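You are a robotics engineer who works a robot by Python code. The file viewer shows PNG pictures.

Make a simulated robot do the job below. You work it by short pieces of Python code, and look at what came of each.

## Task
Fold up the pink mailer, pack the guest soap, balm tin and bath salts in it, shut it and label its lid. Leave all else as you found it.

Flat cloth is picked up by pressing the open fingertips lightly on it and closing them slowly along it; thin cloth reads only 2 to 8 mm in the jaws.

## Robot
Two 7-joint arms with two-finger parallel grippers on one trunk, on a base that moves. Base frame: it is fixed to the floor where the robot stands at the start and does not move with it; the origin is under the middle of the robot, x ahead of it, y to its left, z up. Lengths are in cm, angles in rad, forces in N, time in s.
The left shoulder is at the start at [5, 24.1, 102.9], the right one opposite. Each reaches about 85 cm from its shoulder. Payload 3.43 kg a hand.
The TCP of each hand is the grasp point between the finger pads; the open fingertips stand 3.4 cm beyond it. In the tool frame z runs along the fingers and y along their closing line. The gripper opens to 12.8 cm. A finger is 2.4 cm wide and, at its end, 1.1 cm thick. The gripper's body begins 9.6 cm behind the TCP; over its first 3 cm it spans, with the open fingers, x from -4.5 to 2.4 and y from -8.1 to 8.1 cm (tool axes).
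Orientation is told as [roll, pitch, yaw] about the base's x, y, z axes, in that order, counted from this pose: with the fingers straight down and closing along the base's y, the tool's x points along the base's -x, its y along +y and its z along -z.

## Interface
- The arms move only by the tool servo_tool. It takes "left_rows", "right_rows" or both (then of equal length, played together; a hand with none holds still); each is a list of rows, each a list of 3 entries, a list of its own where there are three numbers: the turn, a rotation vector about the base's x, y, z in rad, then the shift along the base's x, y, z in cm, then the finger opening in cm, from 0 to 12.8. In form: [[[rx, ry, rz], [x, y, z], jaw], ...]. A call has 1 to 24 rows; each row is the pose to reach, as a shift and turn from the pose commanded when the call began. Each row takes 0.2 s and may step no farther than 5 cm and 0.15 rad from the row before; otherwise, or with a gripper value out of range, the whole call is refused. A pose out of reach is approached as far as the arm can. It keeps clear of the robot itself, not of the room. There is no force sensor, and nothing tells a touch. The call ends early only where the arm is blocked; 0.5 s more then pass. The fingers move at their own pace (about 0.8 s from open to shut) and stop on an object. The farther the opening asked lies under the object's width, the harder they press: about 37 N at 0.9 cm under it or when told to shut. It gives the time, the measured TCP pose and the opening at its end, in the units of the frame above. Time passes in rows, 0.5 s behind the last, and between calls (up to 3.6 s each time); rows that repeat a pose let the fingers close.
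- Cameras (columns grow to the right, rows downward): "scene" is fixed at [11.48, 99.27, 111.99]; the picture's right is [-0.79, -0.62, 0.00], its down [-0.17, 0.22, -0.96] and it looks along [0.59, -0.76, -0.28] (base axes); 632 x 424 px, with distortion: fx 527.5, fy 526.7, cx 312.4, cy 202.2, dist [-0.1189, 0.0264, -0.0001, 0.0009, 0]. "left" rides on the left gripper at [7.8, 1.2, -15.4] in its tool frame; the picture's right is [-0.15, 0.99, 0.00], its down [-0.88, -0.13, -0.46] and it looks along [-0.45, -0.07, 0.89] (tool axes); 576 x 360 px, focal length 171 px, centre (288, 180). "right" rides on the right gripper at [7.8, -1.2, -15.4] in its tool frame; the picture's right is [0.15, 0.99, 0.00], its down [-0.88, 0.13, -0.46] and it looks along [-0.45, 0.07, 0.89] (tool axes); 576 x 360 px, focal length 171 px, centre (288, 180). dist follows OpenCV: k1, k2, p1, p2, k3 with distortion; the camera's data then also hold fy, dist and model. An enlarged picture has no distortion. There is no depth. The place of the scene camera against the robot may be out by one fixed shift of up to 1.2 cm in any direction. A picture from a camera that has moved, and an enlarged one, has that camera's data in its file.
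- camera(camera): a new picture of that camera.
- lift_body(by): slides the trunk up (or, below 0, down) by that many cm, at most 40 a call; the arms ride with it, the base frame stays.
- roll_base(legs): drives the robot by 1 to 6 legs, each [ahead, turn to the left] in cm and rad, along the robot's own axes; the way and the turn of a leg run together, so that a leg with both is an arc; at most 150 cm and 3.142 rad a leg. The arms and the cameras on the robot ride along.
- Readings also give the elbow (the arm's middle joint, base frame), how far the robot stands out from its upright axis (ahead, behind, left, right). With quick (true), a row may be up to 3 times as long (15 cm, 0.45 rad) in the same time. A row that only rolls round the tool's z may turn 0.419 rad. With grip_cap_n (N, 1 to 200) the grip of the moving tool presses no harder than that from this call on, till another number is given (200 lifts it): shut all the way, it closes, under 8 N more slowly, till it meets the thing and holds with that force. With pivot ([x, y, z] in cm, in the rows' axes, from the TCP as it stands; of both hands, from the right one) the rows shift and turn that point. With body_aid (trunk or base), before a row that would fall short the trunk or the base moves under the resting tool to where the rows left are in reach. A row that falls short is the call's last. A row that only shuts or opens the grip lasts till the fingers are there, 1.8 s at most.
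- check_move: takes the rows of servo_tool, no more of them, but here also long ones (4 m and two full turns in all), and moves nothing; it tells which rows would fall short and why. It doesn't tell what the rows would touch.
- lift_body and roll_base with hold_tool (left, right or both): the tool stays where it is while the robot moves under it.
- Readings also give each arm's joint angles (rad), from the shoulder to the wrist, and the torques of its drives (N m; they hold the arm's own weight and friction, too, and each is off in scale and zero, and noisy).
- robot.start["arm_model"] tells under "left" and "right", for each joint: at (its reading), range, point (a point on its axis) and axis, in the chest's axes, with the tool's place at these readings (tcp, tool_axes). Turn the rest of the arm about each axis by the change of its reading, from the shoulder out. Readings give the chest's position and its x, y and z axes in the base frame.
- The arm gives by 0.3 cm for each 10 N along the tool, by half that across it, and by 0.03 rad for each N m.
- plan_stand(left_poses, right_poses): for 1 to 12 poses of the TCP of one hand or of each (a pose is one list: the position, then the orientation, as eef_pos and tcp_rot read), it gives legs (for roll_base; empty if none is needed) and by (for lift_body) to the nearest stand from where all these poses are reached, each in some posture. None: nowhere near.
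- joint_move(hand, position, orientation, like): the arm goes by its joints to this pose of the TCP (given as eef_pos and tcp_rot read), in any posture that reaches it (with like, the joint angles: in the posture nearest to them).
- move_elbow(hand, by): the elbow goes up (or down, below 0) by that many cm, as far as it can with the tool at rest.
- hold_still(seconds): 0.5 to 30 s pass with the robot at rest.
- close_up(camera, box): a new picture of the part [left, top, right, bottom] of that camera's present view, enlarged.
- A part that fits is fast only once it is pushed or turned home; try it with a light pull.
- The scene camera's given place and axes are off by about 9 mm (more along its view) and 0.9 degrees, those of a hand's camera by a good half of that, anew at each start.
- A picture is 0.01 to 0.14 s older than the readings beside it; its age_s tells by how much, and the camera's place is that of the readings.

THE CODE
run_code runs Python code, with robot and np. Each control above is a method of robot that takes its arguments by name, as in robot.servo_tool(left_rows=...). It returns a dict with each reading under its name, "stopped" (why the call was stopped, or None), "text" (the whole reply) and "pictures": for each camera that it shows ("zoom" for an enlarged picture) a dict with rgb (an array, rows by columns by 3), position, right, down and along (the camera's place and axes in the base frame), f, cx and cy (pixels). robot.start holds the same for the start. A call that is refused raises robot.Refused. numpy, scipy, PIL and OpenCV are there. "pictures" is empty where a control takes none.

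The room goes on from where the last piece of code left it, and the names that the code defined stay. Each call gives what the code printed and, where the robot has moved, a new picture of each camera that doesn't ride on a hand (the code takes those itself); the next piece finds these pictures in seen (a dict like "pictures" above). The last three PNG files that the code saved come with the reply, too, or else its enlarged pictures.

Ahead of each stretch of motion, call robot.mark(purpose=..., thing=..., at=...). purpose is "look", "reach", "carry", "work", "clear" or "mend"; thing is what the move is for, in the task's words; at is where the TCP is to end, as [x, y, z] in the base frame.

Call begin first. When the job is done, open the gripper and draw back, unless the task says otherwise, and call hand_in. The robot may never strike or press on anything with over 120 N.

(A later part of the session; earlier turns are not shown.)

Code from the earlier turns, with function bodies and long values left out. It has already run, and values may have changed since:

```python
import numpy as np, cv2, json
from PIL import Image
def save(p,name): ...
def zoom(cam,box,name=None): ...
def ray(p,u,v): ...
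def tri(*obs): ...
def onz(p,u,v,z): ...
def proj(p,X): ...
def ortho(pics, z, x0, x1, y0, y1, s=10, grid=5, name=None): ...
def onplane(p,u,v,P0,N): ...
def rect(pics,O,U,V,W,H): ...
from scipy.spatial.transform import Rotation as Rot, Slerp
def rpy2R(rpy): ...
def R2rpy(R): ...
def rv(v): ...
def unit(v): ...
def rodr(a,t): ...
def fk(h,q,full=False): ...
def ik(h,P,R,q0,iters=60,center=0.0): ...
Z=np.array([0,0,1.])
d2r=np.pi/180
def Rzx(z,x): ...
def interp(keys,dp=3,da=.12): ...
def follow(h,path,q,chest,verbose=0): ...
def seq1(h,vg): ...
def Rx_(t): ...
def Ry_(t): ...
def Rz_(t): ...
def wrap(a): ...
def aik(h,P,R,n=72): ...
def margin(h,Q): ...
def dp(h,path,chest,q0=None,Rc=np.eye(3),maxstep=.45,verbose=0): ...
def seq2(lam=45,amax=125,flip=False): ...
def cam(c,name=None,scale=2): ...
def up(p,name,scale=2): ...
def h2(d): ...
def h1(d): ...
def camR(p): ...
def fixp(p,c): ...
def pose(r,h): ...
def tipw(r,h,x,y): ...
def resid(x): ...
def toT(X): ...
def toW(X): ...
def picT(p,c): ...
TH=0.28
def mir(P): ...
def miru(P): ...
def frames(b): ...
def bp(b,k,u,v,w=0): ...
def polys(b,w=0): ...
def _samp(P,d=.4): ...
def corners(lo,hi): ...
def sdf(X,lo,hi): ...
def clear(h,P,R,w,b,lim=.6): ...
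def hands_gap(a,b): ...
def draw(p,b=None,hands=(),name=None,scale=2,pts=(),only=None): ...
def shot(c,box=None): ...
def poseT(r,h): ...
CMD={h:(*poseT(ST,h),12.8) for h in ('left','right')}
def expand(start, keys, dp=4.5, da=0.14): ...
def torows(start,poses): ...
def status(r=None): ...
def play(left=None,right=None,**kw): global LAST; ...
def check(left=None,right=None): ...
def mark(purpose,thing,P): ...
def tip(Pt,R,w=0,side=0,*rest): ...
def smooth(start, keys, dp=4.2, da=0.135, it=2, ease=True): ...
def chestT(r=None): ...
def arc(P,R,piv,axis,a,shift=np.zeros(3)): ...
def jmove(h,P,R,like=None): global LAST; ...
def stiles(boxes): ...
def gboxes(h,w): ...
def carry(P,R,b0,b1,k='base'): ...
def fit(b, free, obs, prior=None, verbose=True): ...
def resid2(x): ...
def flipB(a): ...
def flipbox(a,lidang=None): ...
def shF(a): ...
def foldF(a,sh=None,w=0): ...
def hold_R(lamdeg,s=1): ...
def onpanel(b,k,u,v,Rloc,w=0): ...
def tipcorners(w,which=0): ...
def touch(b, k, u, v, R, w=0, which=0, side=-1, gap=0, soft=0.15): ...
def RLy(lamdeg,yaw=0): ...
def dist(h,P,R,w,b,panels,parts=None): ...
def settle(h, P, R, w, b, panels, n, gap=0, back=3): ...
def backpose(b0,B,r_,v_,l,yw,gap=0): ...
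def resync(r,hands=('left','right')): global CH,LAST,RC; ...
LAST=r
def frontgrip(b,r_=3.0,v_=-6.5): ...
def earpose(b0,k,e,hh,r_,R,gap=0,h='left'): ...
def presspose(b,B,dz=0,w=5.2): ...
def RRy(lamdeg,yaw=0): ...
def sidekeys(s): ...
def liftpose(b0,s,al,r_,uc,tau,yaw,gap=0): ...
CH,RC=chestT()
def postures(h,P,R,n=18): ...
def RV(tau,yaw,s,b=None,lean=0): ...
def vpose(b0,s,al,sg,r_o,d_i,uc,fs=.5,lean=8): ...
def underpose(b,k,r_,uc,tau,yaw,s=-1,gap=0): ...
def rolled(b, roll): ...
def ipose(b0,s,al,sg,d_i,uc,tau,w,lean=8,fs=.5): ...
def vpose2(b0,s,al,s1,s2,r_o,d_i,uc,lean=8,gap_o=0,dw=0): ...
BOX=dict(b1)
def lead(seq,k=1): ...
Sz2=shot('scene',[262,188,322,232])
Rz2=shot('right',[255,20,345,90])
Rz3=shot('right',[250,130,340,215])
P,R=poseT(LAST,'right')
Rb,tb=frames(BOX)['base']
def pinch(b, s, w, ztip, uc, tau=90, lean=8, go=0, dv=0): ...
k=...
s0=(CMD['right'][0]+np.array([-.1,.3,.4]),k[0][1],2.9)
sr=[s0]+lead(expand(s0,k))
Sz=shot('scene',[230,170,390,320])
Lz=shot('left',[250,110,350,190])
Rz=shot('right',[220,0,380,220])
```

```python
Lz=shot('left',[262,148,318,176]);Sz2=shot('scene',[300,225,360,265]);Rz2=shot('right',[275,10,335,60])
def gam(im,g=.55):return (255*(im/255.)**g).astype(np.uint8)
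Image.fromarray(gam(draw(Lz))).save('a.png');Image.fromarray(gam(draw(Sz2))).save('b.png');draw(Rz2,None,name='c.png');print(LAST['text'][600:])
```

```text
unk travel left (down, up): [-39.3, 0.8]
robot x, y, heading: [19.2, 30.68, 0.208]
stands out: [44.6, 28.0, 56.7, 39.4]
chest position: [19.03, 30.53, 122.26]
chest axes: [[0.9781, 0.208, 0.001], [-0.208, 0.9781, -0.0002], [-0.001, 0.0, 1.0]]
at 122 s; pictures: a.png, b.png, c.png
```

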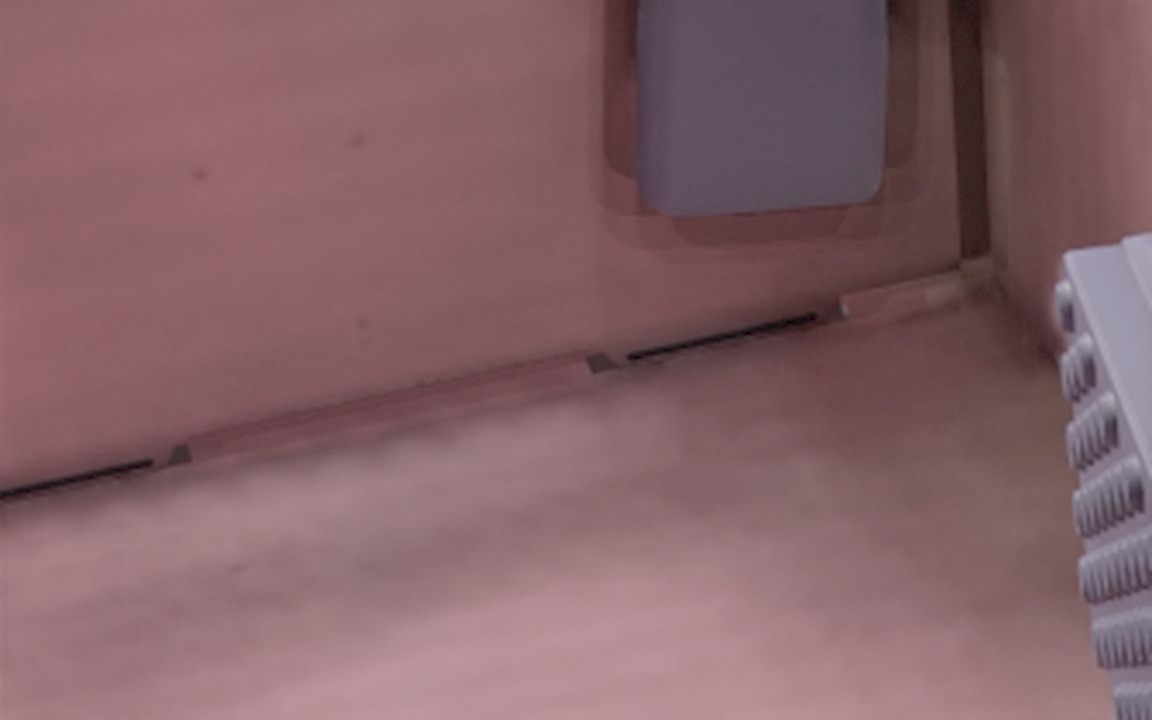

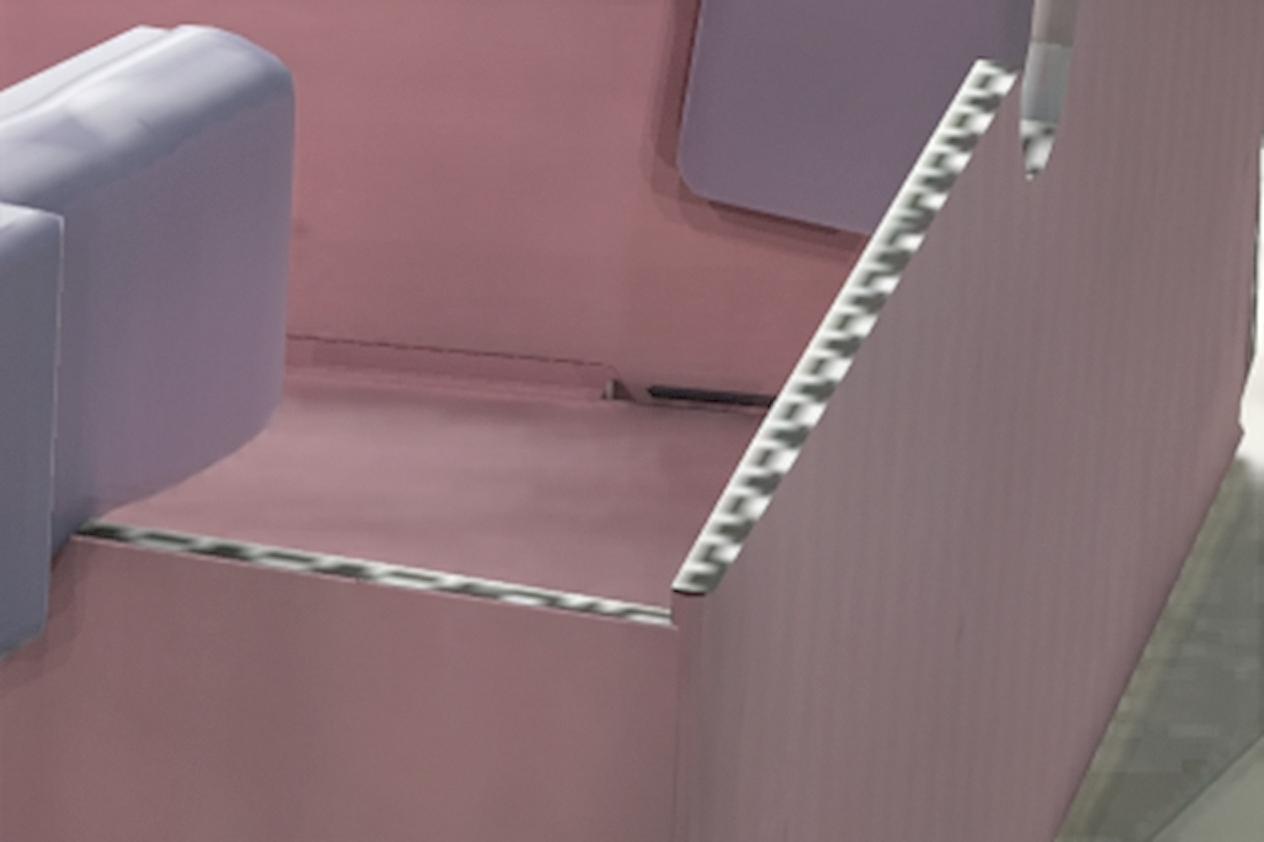

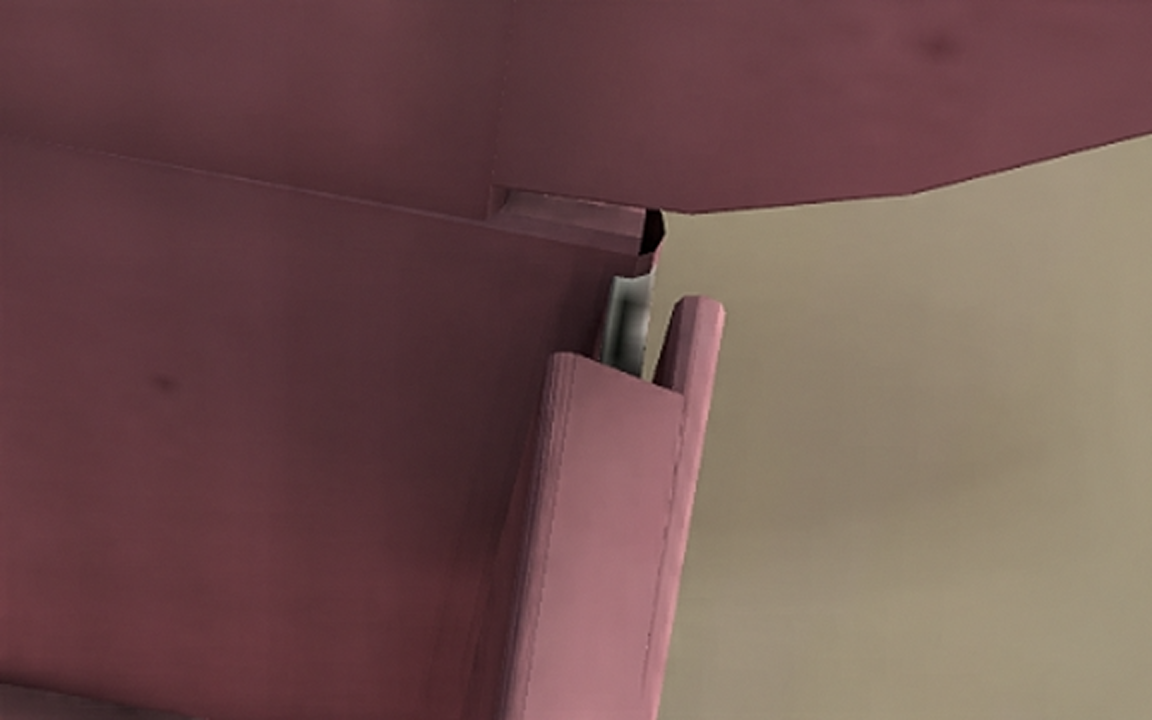

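```python
Pr,Rr,_=CMD['right'];Rr=RV(90,0,-1,BOX,8);Pr=Pr+np.array([-.03,.15,0])
sr=[(Pr,Rr,.1)]+[(Pr-Z*d,Rr,.1) for d in (.25,.5,.75,1.0)]
mark('work','pink mailer, right inner wall tabs',sr[-1][0])
print(play(right=sr,grip_cap_n=12));status()
Lz=shot('left',[262,148,318,176]);Sz2=shot('scene',[300,225,360,265]);Rz2=shot('right',[275,0,335,50])
Image.fromarray(gam(draw(Lz))).save('a.png');Image.fromarray(gam(draw(Sz2))).save('b.png');draw(Rz2,None,name='c.png');pass
```

```text
True
left P [-10.86  11.2    7.71] err [0.17 0.15 0.31] [-0.002 -0.003  0.002] w 6.54 q [ 0.97  1.08 -1.78  1.49  0.05  1.08 -2.37] m 0.63
right P [-12.31  -9.25   4.86] err [-0.12  0.12  0.64] [ 0.005 -0.008 -0.001] w 0.95 q [ 0.95  0.36 -1.35  1.98 -2.26  1.72  1.28] m 0.28
at 124 s; pictures: scene, a.png, b.png, c.png
```

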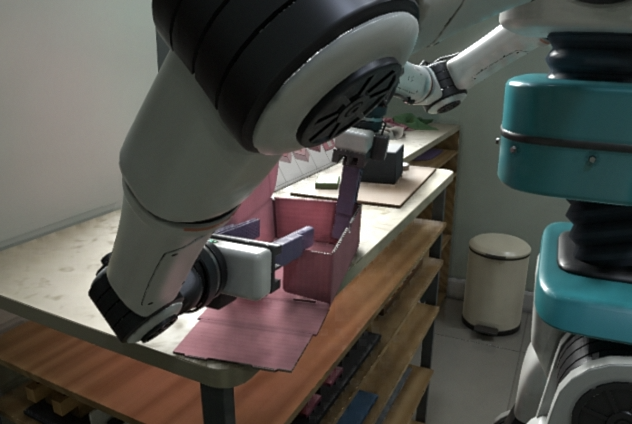

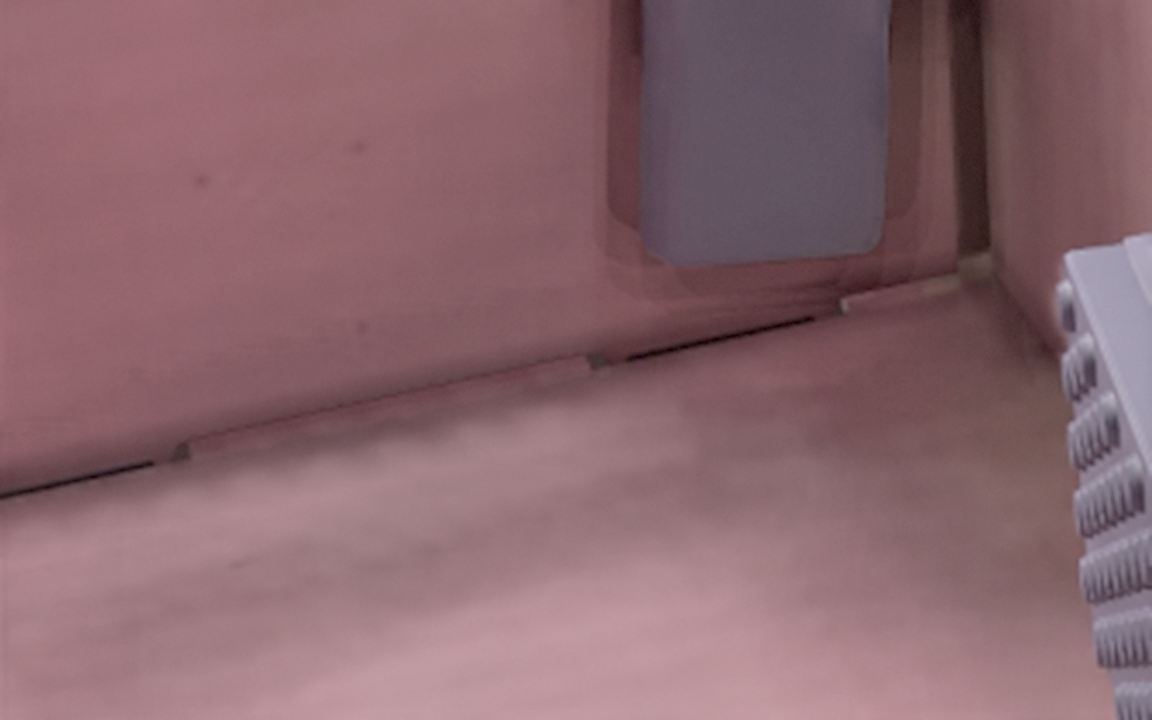

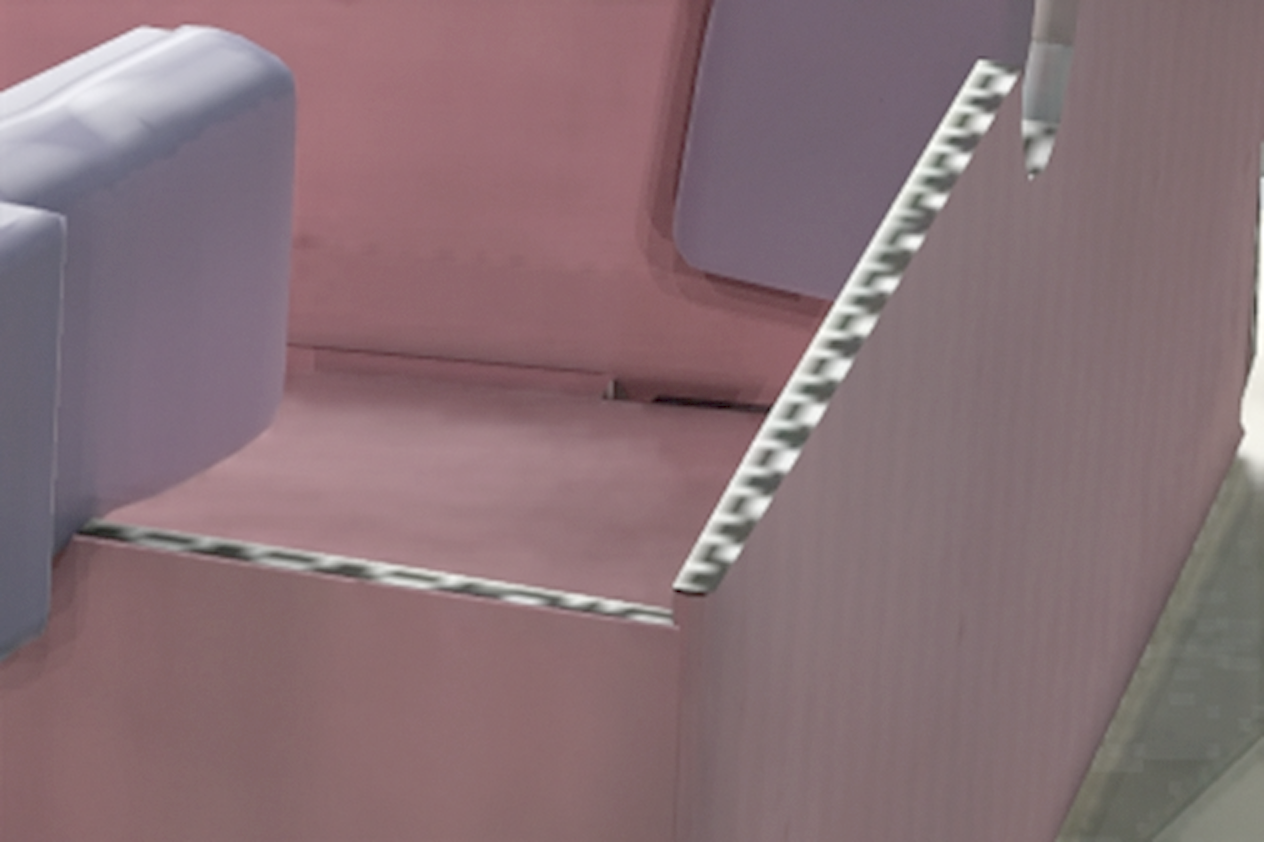

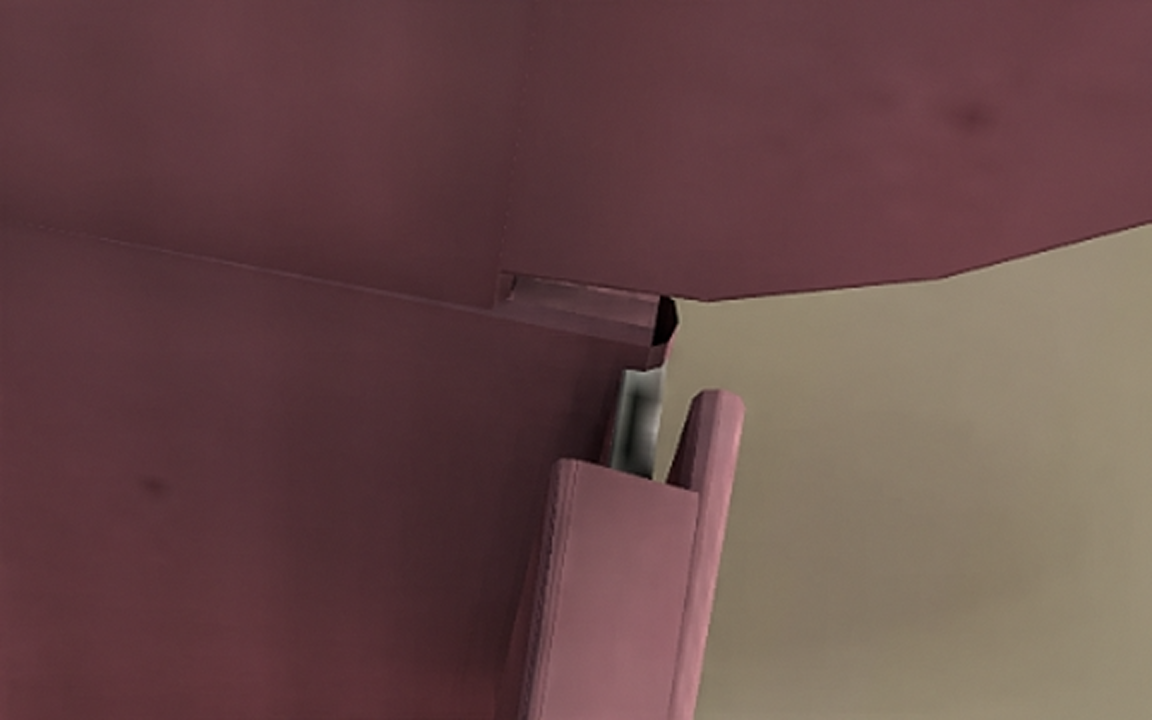

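```python
print(LAST['text']);print([k for k in LAST.keys()])
Rp,tp=frames(BOX)['base']
b=dict(BOX,oR=90,sR=90,iR=90,eFR=90,eBR=90)
Sz=shot('scene',[250,185,370,275])
im=draw(Sz,b,only=['iR','sR','F','B','base']);Image.fromarray(gam(im)).save('a.png')
```

```text
t: 123.7
left_eef_pos: [53.03, 55.41, 89.71]
left_tcp_rot: [-0.029, 1.468, 1.773]
left_width: 6.54
left_joint angles: [0.974, 1.08, -1.777, 1.489, 0.047, 1.082, -2.367]
left_joint torques: [6.26, 4.5, 2.39, 0.12, -0.7, -0.37, 0.15]
left_elbow: [26.57, 83.65, 112.76]
right_eef_pos: [55.48, 35.05, 86.86]
right_tcp_rot: [-0.003, 0.148, -2.745]
right_width: 0.95
right_joint angles: [0.948, 0.361, -1.347, 1.977, -2.258, 1.724, 1.281]
right_joint torques: [6.48, -0.32, 1.77, 1.33, 0.24, -0.01, 0.15]
right_elbow: [54.93, 3.79, 105.18]
right joints allow a turn about the tool's z of: [2.094, -4.538]
trunk travel left (down, up): [-39.3, 0.8]
robot x, y, heading: [19.2, 30.67, 0.208]
stands out: [44.6, 28.0, 56.7, 39.2]
chest position: [19.02, 30.46, 122.4]
chest axes: [[0.9782, 0.2078, 0.0013], [-0.2078, 0.9782, 0.0003], [-0.0012, -0.0006, 1.0]]
['stopped', 'text', 't', 'left_eef_pos', 'left_tcp_rot', 'left_width', 'left_joint angles', 'left_joint torques', 'left_elbow', 'right_eef_pos', 'right_tcp_rot', 'right_width', 'right_joint angles', 'right_joint torques', 'right_elbow', "right joints allow a turn about the tool's z of", 'trunk travel left (down, up)', 'robot x, y, heading', 'stands out', 'chest position', 'chest axes', 'pictures']
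at 124 s; pictures: a.png
```

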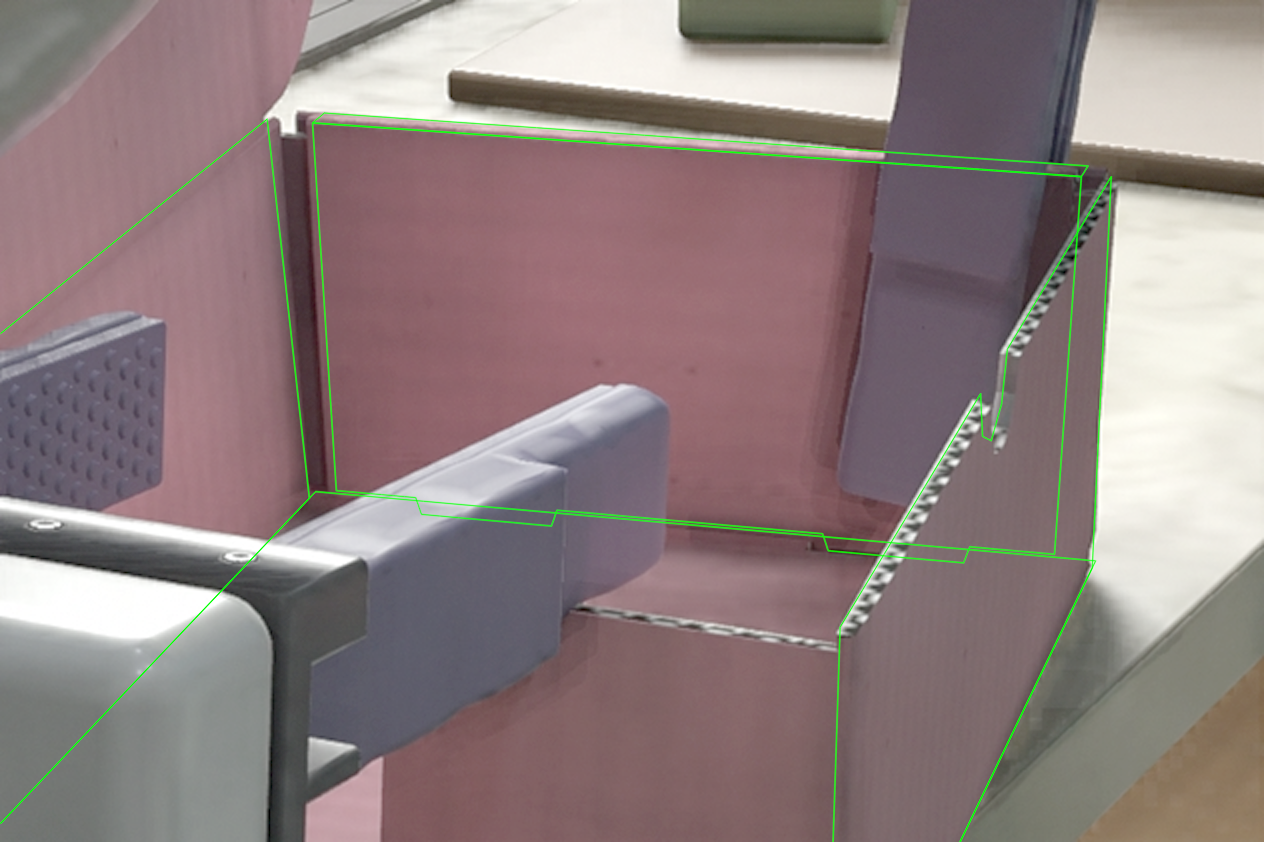

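```python
P,R=poseT(LAST,'right');Pr,Rr,_=CMD['right']
sr=[(np.array([Pr[0],Pr[1],P[2]-.05]),Rr,.1),(np.array([Pr[0],Pr[1],P[2]]),Rr,2.2),(np.array([Pr[0]-.05,Pr[1]+.25,P[2]+.1]),Rr,2.2)]
mark('work','pink mailer, check of right tabs',sr[-1][0])
print(play(right=sr,grip_cap_n=200));status()
Lz=shot('left',[262,148,318,176]);Sz2=shot('scene',[300,225,360,265]);Rz=shot('right',[220,0,380,220])
Image.fromarray(gam(draw(Lz))).save('a.png');Image.fromarray(gam(draw(Sz2))).save('b.png');draw(Rz,None,name='c.png');pass
```

```text
True
left P [-10.86  11.2    7.71] err [0.17 0.15 0.31] [-0.002 -0.003  0.002] w 6.54 q [ 0.97  1.08 -1.78  1.49  0.04  1.08 -2.37] m 0.63
right P [-12.23  -9.17   5.  ] err [ 0.01 -0.04  0.04] [ 0.001 -0.    -0.004] w 2.21 q [ 0.95  0.35 -1.35  1.97 -2.25  1.74  1.29] m 0.27
at 125 s; pictures: scene, a.png, b.png, c.png
```

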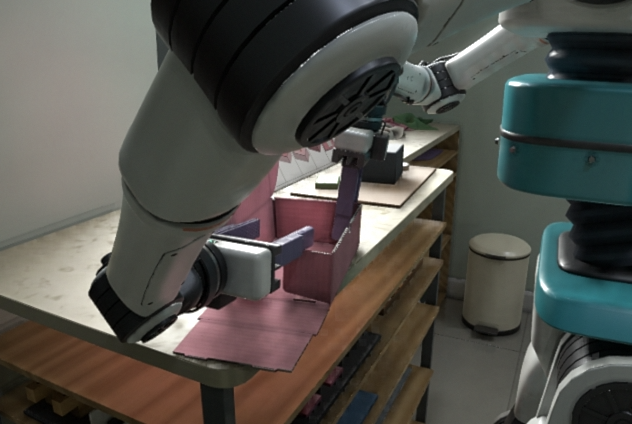

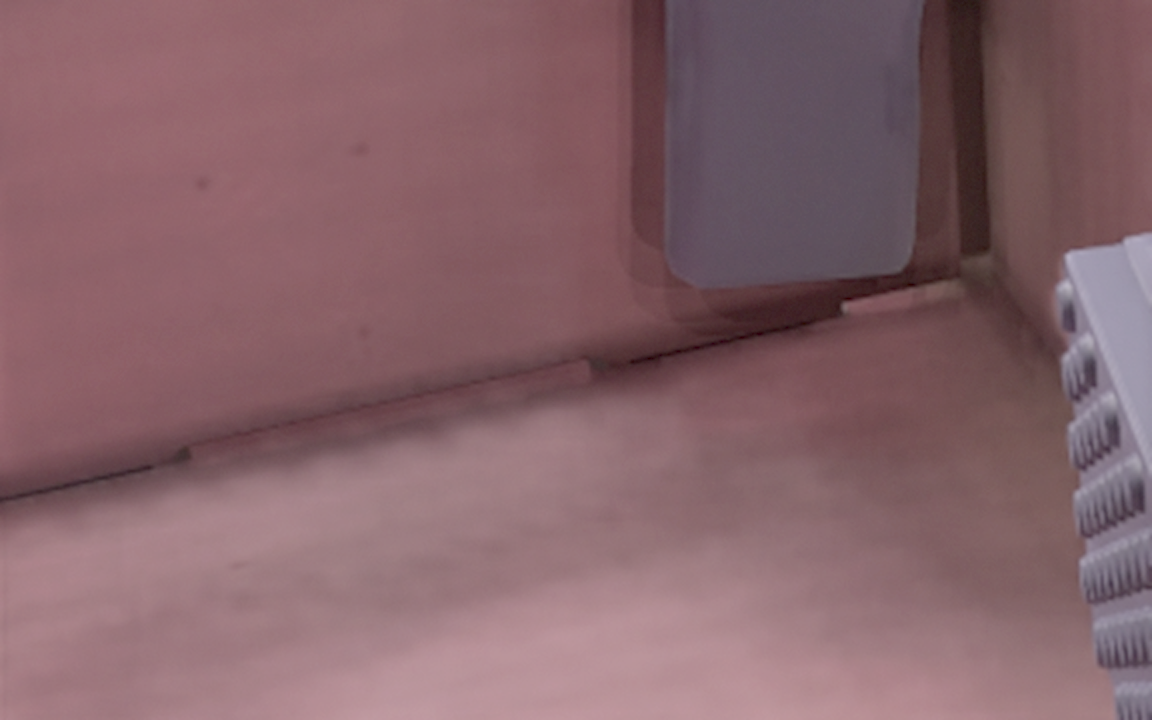

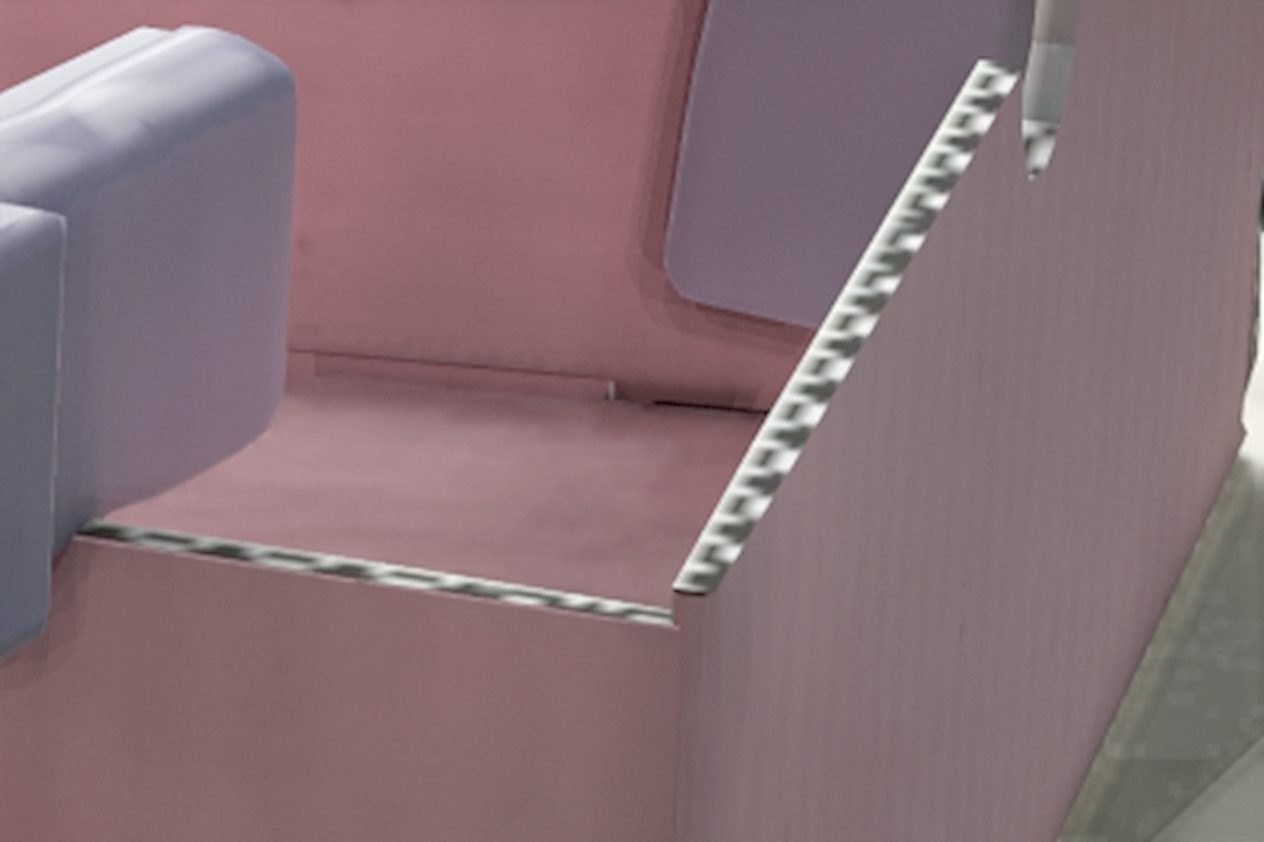

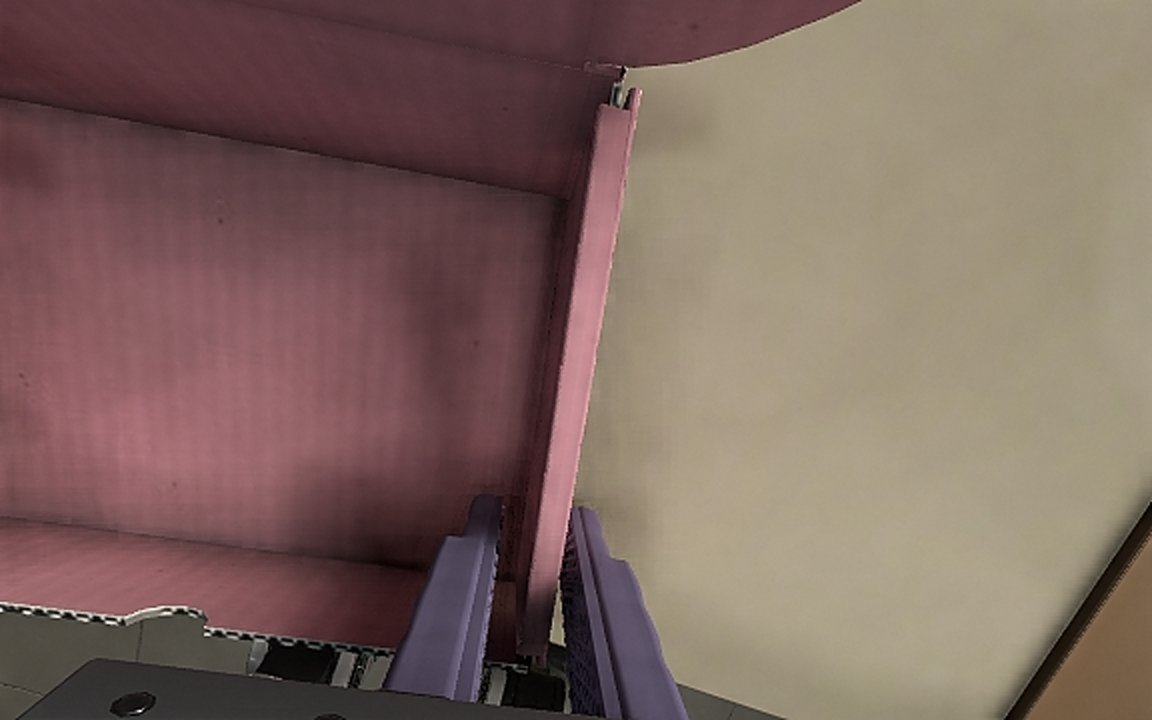

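```python
BOX=dict(BOX,oR=90,sR=90,iR=90,eFR=90,eBR=90)
Rx=shot('right');Sz=shot('scene',[150,130,420,370])
draw(Rx,BOX,name='a.png');draw(Sz,BOX,name='b.png')
def ipose2(b0,s,al,s1,s2,d_i,uc,tau,g,lean=8,w=None):
    o,st_,i=sidekeys(s);b=dict(b0,**{o:al,st_:s1,i:s2});R=RV(tau,0,s,b0,lean);Rb,tb=frames(b)['base']
    I=bp(b,i,uc,s*(18.4+d_i),-TH/2);yI=s*((I-tb)@Rb[:,1])-10.8
    if w is None:w=(TH/2+g-yI)/np.sin(tau*d2r)
    n=R[:,1]*(1 if s*(R[:,1]@Rb[:,1])-R[2,1]>0 else -1)   # from the inner finger to the outer one
    return I+n*w/2-3.4*R[:,2],R,w,b
def rollkeys(B0,s,uc=-4.2):
    A=[];Bk=[]
    for al,sg,d,tau,w in [(12,6,5.6,14,0),(25,9,5.6,15,0),(38,11,5.6,17,2),(50,13,5.55,19,4.5),(62,15,5.45,19,6.5),(74,18,5.3,19,8),(85,22,5.1,20,9.3)]:
        P,R,w,b=ipose(B0,s,al,sg,d,uc,tau,w,8,fs=.85);A.append((P,R,w,b))
    for al,s1,s2,d,tau,g in [(90,33,2,4.9,25,.7),(90,46,4,4.9,34,.5),(89.5,58,6,4.9,43,.4),(89.5,70,9,4.9,53,.3),(89.5,80,14,4.95,64,.25),(89.5,85,25,5.05,75,.2),(90,88,37,5.2,84,.15),(90,90,50,5.4,90,.15)]:
        Bk.append(ipose2(B0,s,al,s1,s2,d,uc,tau,g))
    return A,Bk
BL=dict(BOX,F=83,B=83,eFL=90,eBL=87)
A,Bk=rollkeys(BL,1)
for P,R,w,b in A+Bk:print(b['oL'],round(b['sL']+b['iL']),P.round(2),round(w,2),clear('left',P,R,w,b,.8),round(hands_gap((P,R,w),CMD['right']),1) if 0 else '')
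```

```text
12 6 [-20.04  27.31   3.11] 0 {'f+:iL': 0.01} 
25 9 [-19.8   26.17   6.23] 0 {'f+:iL': 0.03} 
38 11 [-19.49  24.68   8.  ] 2 {'f+:iL': 0.03} 
50 13 [-19.12  22.92   8.88] 4.5 {'f+:iL': 0.03} 
62 15 [-18.65  20.69   9.29] 6.5 {'f+:iL': 0.03} 
74 18 [-18.09  18.05   9.34] 8 {'f+:iL': 0.02} 
85 22 [-17.54  15.48   8.89] 9.3 {'f+:iL': 0.01} 
90 35 [-17.07  13.23   8.98] 9.2 {'f-:oL': 0.56, 'f+:iL': -0.07} 
90 50 [-16.88  12.35   9.14] 8.53 {'f-:eFL': 0.73, 'f-:oL': 0.39, 'f+:iL': -0.06} 
89.5 64 [-16.73  11.65   9.18] 7.84 {'f-:eFL': 0.63, 'f-:oL': 0.29, 'f+:iL': -0.05} 
89.5 79 [-16.58  10.92   8.95] 7.21 {'f-:eFL': 0.56, 'f-:oL': 0.22, 'f+:iL': -0.03} 
89.5 94 [-16.44  10.26   8.63] 6.58 {'f-:eFL': 0.54, 'f-:oL': 0.17, 'f+:iL': -0.04} 
89.5 110 [-16.32   9.71   8.08] 5.94 {'f-:eFL': 0.51, 'f-:oL': 0.17, 'f+:iL': -0.07} 
90 125 [-16.25   9.38   7.32] 5.31 {'f-:eFL': 0.49, 'f-:oL': 0.15, 'f-:sL': 0.5, 'f+:iL': -0.05} 
90 140 [-16.26   9.4    6.41] 4.52 {'f-:eFL': 0.5, 'F-:eFL': 0.55, 'f-:oL': 0.15, 'F-:oL': 0.15, 'f-:sL': 0.15, 'F-:sL': 0.16, 'f+:iL': -0.04, 'f-:iL': 0.8} 
at 125 s; pictures: a.png, b.png
```

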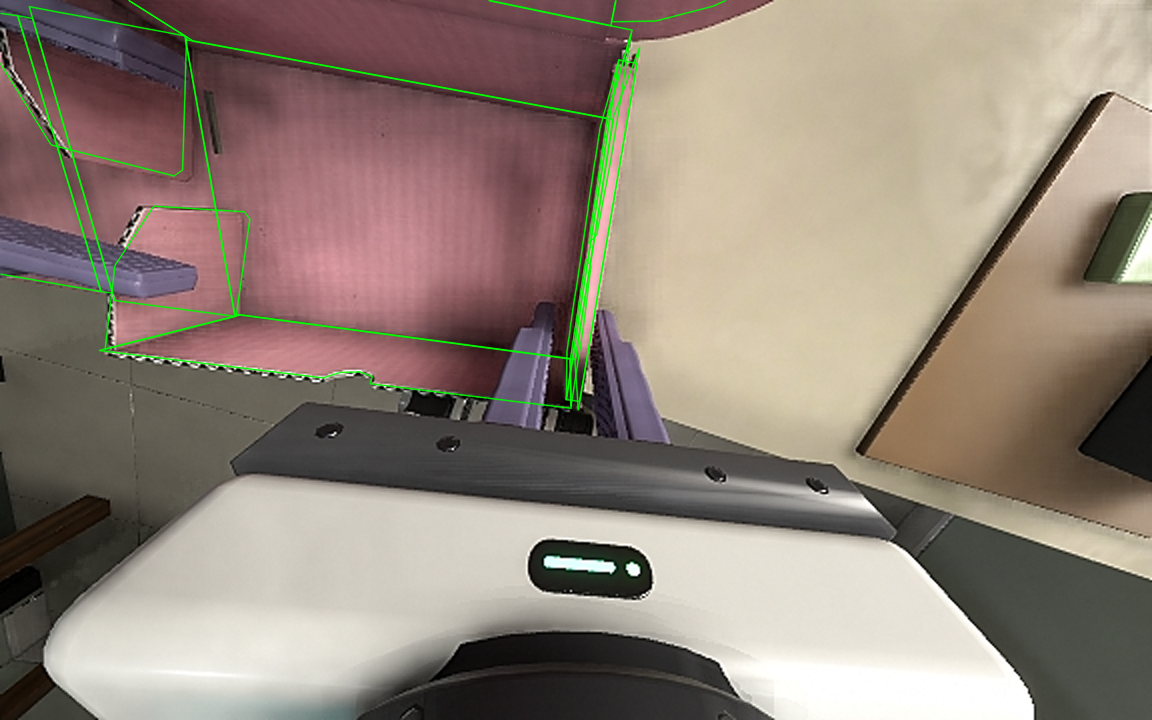

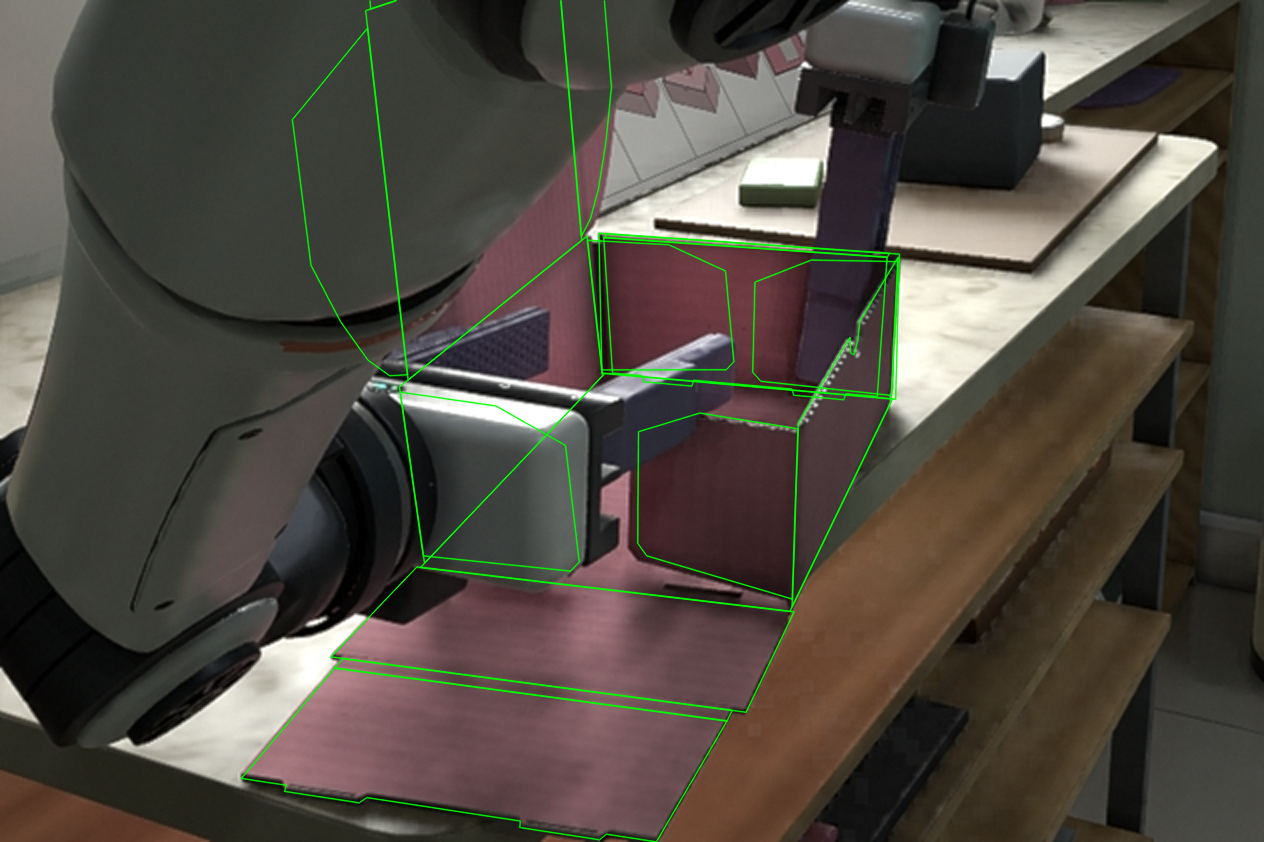

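```python
print(CH,chestT(),RC.round(2))
print([ (j['range']) for j in robot.start['arm_model']['left']['joints']] if 'joints' in robot.start['arm_model']['left'] else robot.start['arm_model']['left'].keys())
def leftpath(B0):
    A,Bk=rollkeys(B0,1);R0=A[0][1]
    Rb,tb=frames(B0)['base'];fr=lambda u,v,z:Rb@np.array([u,v,0])+np.array([tb[0],tb[1],z])
    return A,Bk,R0,fr
A,Bk,R0,fr=leftpath(BL)
ql=np.array(LAST['left_joint angles'])
Pl,Rl,wl=CMD['left']
Rm=Slerp([0,1],Rot.from_matrix([Rl,R0]))
pre=[(Pl+np.array([0,.3,1.6]),Rl,wl),(tip(fr(-2,15,9),Rm(.2).as_matrix()),Rm(.2).as_matrix(),4),(tip(fr(-4.2,25,5.5),Rm(.8).as_matrix()),Rm(.8).as_matrix(),0),(tip(fr(-4.4,27.5,1),R0),R0,0),(tip(fr(-4.4,27,-2),R0),R0,0),(tip(fr(-4.2,24.2,-2),R0),R0,0)]
fin=[pinch(BL,1,.93,1.9,-4.2)]
S=expand(CMD['left'],pre+[a[:3] for a in A+Bk]+fin)
r,qs=dp('left',[CMD['left'][:2]]+[s[:2] for s in S],CH,ql,RC,verbose=4);print(r,len(S))
check(left=S)
```

```text
[-48.90859753  -6.72487584  40.37      ] (array([-48.93958331,  -6.78001096,  40.25      ]), array([[ 9.99846349e-01, -1.90619878e-02, -5.47711164e-04],
       [ 1.90619878e-02,  9.99846349e-01, -2.00031199e-04],
       [ 5.00000000e-04,  1.00000000e-04,  1.00000000e+00]])) [[ 1.   -0.02 -0.  ]
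 [ 0.02  1.   -0.  ]
 [ 0.    0.    1.  ]]
dict_keys(['at', 'range', 'point', 'axis', 'slides', 'tcp', 'tool_axes'])
0 [ 0.99  1.07 -1.81  1.48  0.06  1.08 -2.38] [ 19.  50. -10.]
4 [ 0.47  1.3  -1.23  1.54 -0.1   1.22 -2.  ] [10. 53. -9.]
8 [ 0.07  1.38 -0.92  1.51 -0.03  1.25 -1.59] [ 7. 54. -7.]
12 [-0.37  1.37 -0.53  1.43 -0.05  1.27 -1.14] [ 4. 54. -7.]
16 [-0.43  1.   -0.15  1.32 -0.56  1.29 -0.68] [ -0.  50. -16.]
20 [-0.66  0.82  0.4   1.86 -0.96  1.24 -0.13] [ -6.  47. -17.]
24 [-0.48  0.61  0.25  2.13 -1.44  1.2   0.25] [ -5.  42. -23.]
28 [-0.34  0.67  0.12  2.33 -1.84  1.3   0.65] [ -1.  44. -23.]
32 [ 0.06  0.79 -0.32  2.43 -2.18  1.54  1.09] [  8.  46. -22.]
36 [ 0.53  0.71 -0.87  2.36 -2.31  1.84  1.39] [ 19.  43. -20.]
('ok', 0.09, 8.4) 38
left 38 rows: every row is in reach
at 125 s; pictures: scene
```

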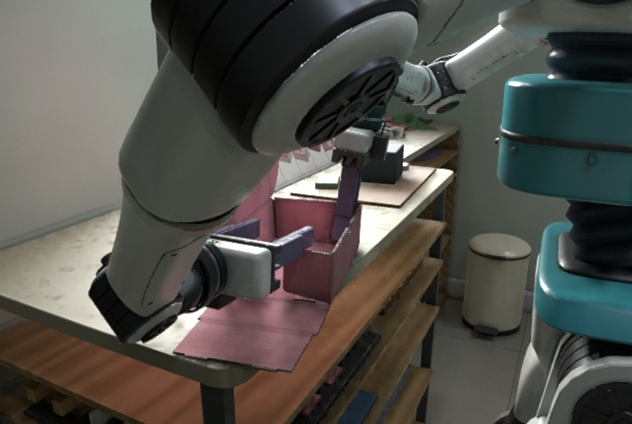

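```python
B2=dict(BL,u=-5.5,v=-2.5,yaw=0,roll=0,z=0)
def tilted(b,roll,lift=0):
    c=bp(b,'base',0,-10.8,-TH/2);b2=dict(b,roll=roll);d=c-bp(b2,'base',0,-10.8,-TH/2)
    return dict(b2,u=b2['u']+d[0],v=b2['v']+d[1],z=b2['z']+d[2]+lift)
Pg,Rg=np.array([-12.2,-9.32,4.96]),CMD['right'][1]
A,Bk,R0,fr=leftpath(B2)
Rm=Slerp([0,1],Rot.from_matrix([Rl,R0]));RM=lambda x:Rm(x).as_matrix()
pre=[(Pl+np.array([0,.3,1.7]),Rl,wl),(tip(np.array([-11.5,15,10.5]),RM(.15)),RM(.15),5),(tip(np.array([-11,24,9]),RM(.6)),RM(.6),1.5),(tip(fr(-4.4,28.3,4.5),RM(.93)),RM(.93),0),(tip(fr(-4.3,27.8,1.7),R0),R0,0),(tip(fr(-4.2,24.1,1.6),R0),R0,0)]
sl=[CMD['left']]+expand(CMD['left'],pre[:1]);sl+=smooth(sl[-1],pre[1:],it=1)
n=len(sl);print(n)
bs=[]
for i in range(n):
    x=np.clip((i-3)/(n-8),0,1);x=x*x*(3-2*x);y=np.clip((i-3)/(n-9),0,1)
    bb=dict(BL,u=BL['u']+(B2['u']-BL['u'])*x,v=BL['v']+(B2['v']-BL['v'])*x,yaw=BL['yaw']*(1-x))
    bs.append(tilted(bb,5.5*y,.2*min(1,4*y)))
sr=[carry(Pg,Rg,BL,bb,'base')+(0.,) for bb in bs]
for i,(l,bb) in enumerate(zip(sl,bs)):print(i,l[0].round(1),round(l[2],1),sr[i][0].round(1),clear('left',*l,bb,1.0))
S=sl+expand(sl[-1],[a[:3] for a in A+Bk]+[pinch(B2,1,.93,1.9,-4.2)])
r,qs=dp('left',[CMD['left'][:2]]+[s[:2] for s in S],CH,ql,RC,verbose=4);print(r,len(S))
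check(S,sr);print(hands_gap(S[-1],carry(Pg,Rg,BL,B2,'base')+(.9,)),min(hands_gap(s,carry(Pg,Rg,BL,B2,'base')+(.9,)) for s in S[-12:]))
```

```text
16
0 [-11.   11.1   7.4] 6.5 [-12.2  -9.3   5. ] {'f+:eFL': -0.55, 'F+:eFL': 0.32, 'f-:eBL': 0.69, 'F-:eBL': -0.76}
1 [-11.   11.4   9.1] 6.5 [-12.2  -9.3   5. ] {'f+:eFL': 0.84, 'F-:eBL': 0.86}
2 [-11.3  13.6   9.7] 6.0 [-12.2  -9.3   5. ] {}
3 [-11.6  17.2  10.5] 5.2 [-12.2  -9.3   5. ] {}
4 [-11.7  19.5  10.7] 4.5 [-12.1  -9.5   5.1] {}
5 [-11.6  21.2  10.5] 3.9 [-11.9 -10.    5.2] {}
6 [-11.6  22.8  10.2] 3.3 [-11.5 -10.7   5.2] {}
7 [-11.5  24.4  10. ] 2.6 [-11.1 -11.4   5.2] {}
8 [-11.5  26.    9.7] 2.0 [-10.7 -12.1   5.2] {}
9 [-11.4  27.3   9.3] 1.4 [-10.4 -12.7   5.2] {}
10 [-11.1  27.8   8.3] 1.1 [-10.2 -13.2   5.2] {}
11 [-10.9  28.3   7.3] 0.7 [-10.1 -13.3   5.2] {}
12 [-10.6  28.7   6.2] 0.3 [-10.1 -13.3   5.2] {}
13 [-10.4  28.8   4.6] 0.0 [-10.1 -13.3   5.2] {}
14 [-10.2  26.4   2.6] 0.0 [-10.1 -13.3   5.2] {'f+:iL': 0.89, 'f-:table': 0.62}
15 [-10.2  24.9   2.4] 0.0 [-10.1 -13.3   5.2] {'f+:iL': 0.64, 'f-:table': 0.49}
0 [ 0.99  1.07 -1.81  1.48  0.06  1.08 -2.38] [ 19.  50. -10.]
4 [ 0.82  1.22 -1.52  1.49 -0.08  1.2  -2.05] [14. 53. -8.]
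8 [ 0.88  1.28 -1.6   1.33 -0.04  1.35 -1.59] [13. 53. -7.]
12 [ 0.89  1.23 -1.66  1.14 -0.03  1.43 -1.13] [14. 53. -8.]
16 [ 0.79  1.13 -1.6   1.11 -0.07  1.32 -0.82] [ 16.  51. -11.]
20 [ 0.76  1.31 -1.37  1.56 -0.28  1.05 -0.55] [12. 54. -7.]
24 [ 0.75  1.23 -1.31  1.84 -0.6   0.7  -0.21] [14. 53. -9.]
28 [ 0.9   1.2  -1.32  2.04 -1.31  0.7   0.53] [15. 52. -8.]
32 [ 1.06  1.02 -1.37  2.14 -1.83  1.05  1.1 ] [21. 49. -8.]
36 [ 1.1   0.74 -1.39  2.11 -2.05  1.49  1.32] [ 27.  43. -11.]
('ok', 0.37, 5.4) 38
left 38 rows: every row is in reach
right 16 rows: every row is in reach
6.2 4.6
at 125 s; pictures: scene
```

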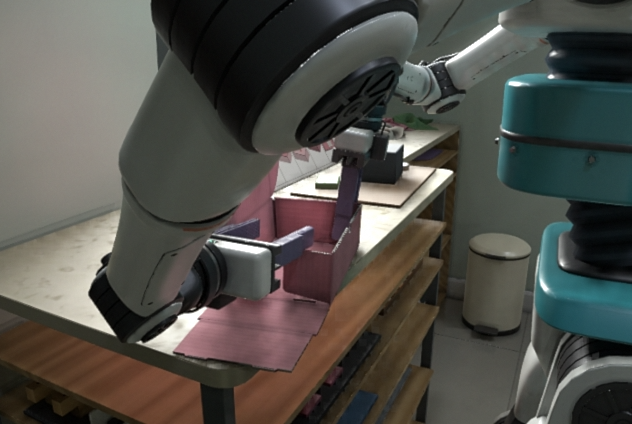

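```python
mark('reach','pink mailer, left side wall',sl[13][0])
print(play(sl[:14],sr[:14]));status()
bb=bs[13]
Sz=shot('scene',[150,110,420,350]);Lx=shot('left',[150,20,430,220]);Rx=shot('right')
draw(Sz,bb,name='a.png');draw(Lx,bb,name='b.png');draw(Rx,bb,name='c.png');pass
```

```text
True
left P [-10.28  28.88   4.72] err [0.1  0.04 0.11] [-0.003  0.004  0.001] w 0.0 q [ 1.09  1.14 -2.05  1.04  0.14  1.46 -1.  ] m 0.52
right P [-10.22 -13.27   5.2 ] err [-0.15  0.04  0.02] [ 0.    -0.001  0.001] w 0.86 q [ 0.9   0.52 -1.24  2.03 -2.23  1.66  1.36] m 0.35
at 129 s; pictures: scene, a.png, b.png, c.png
```

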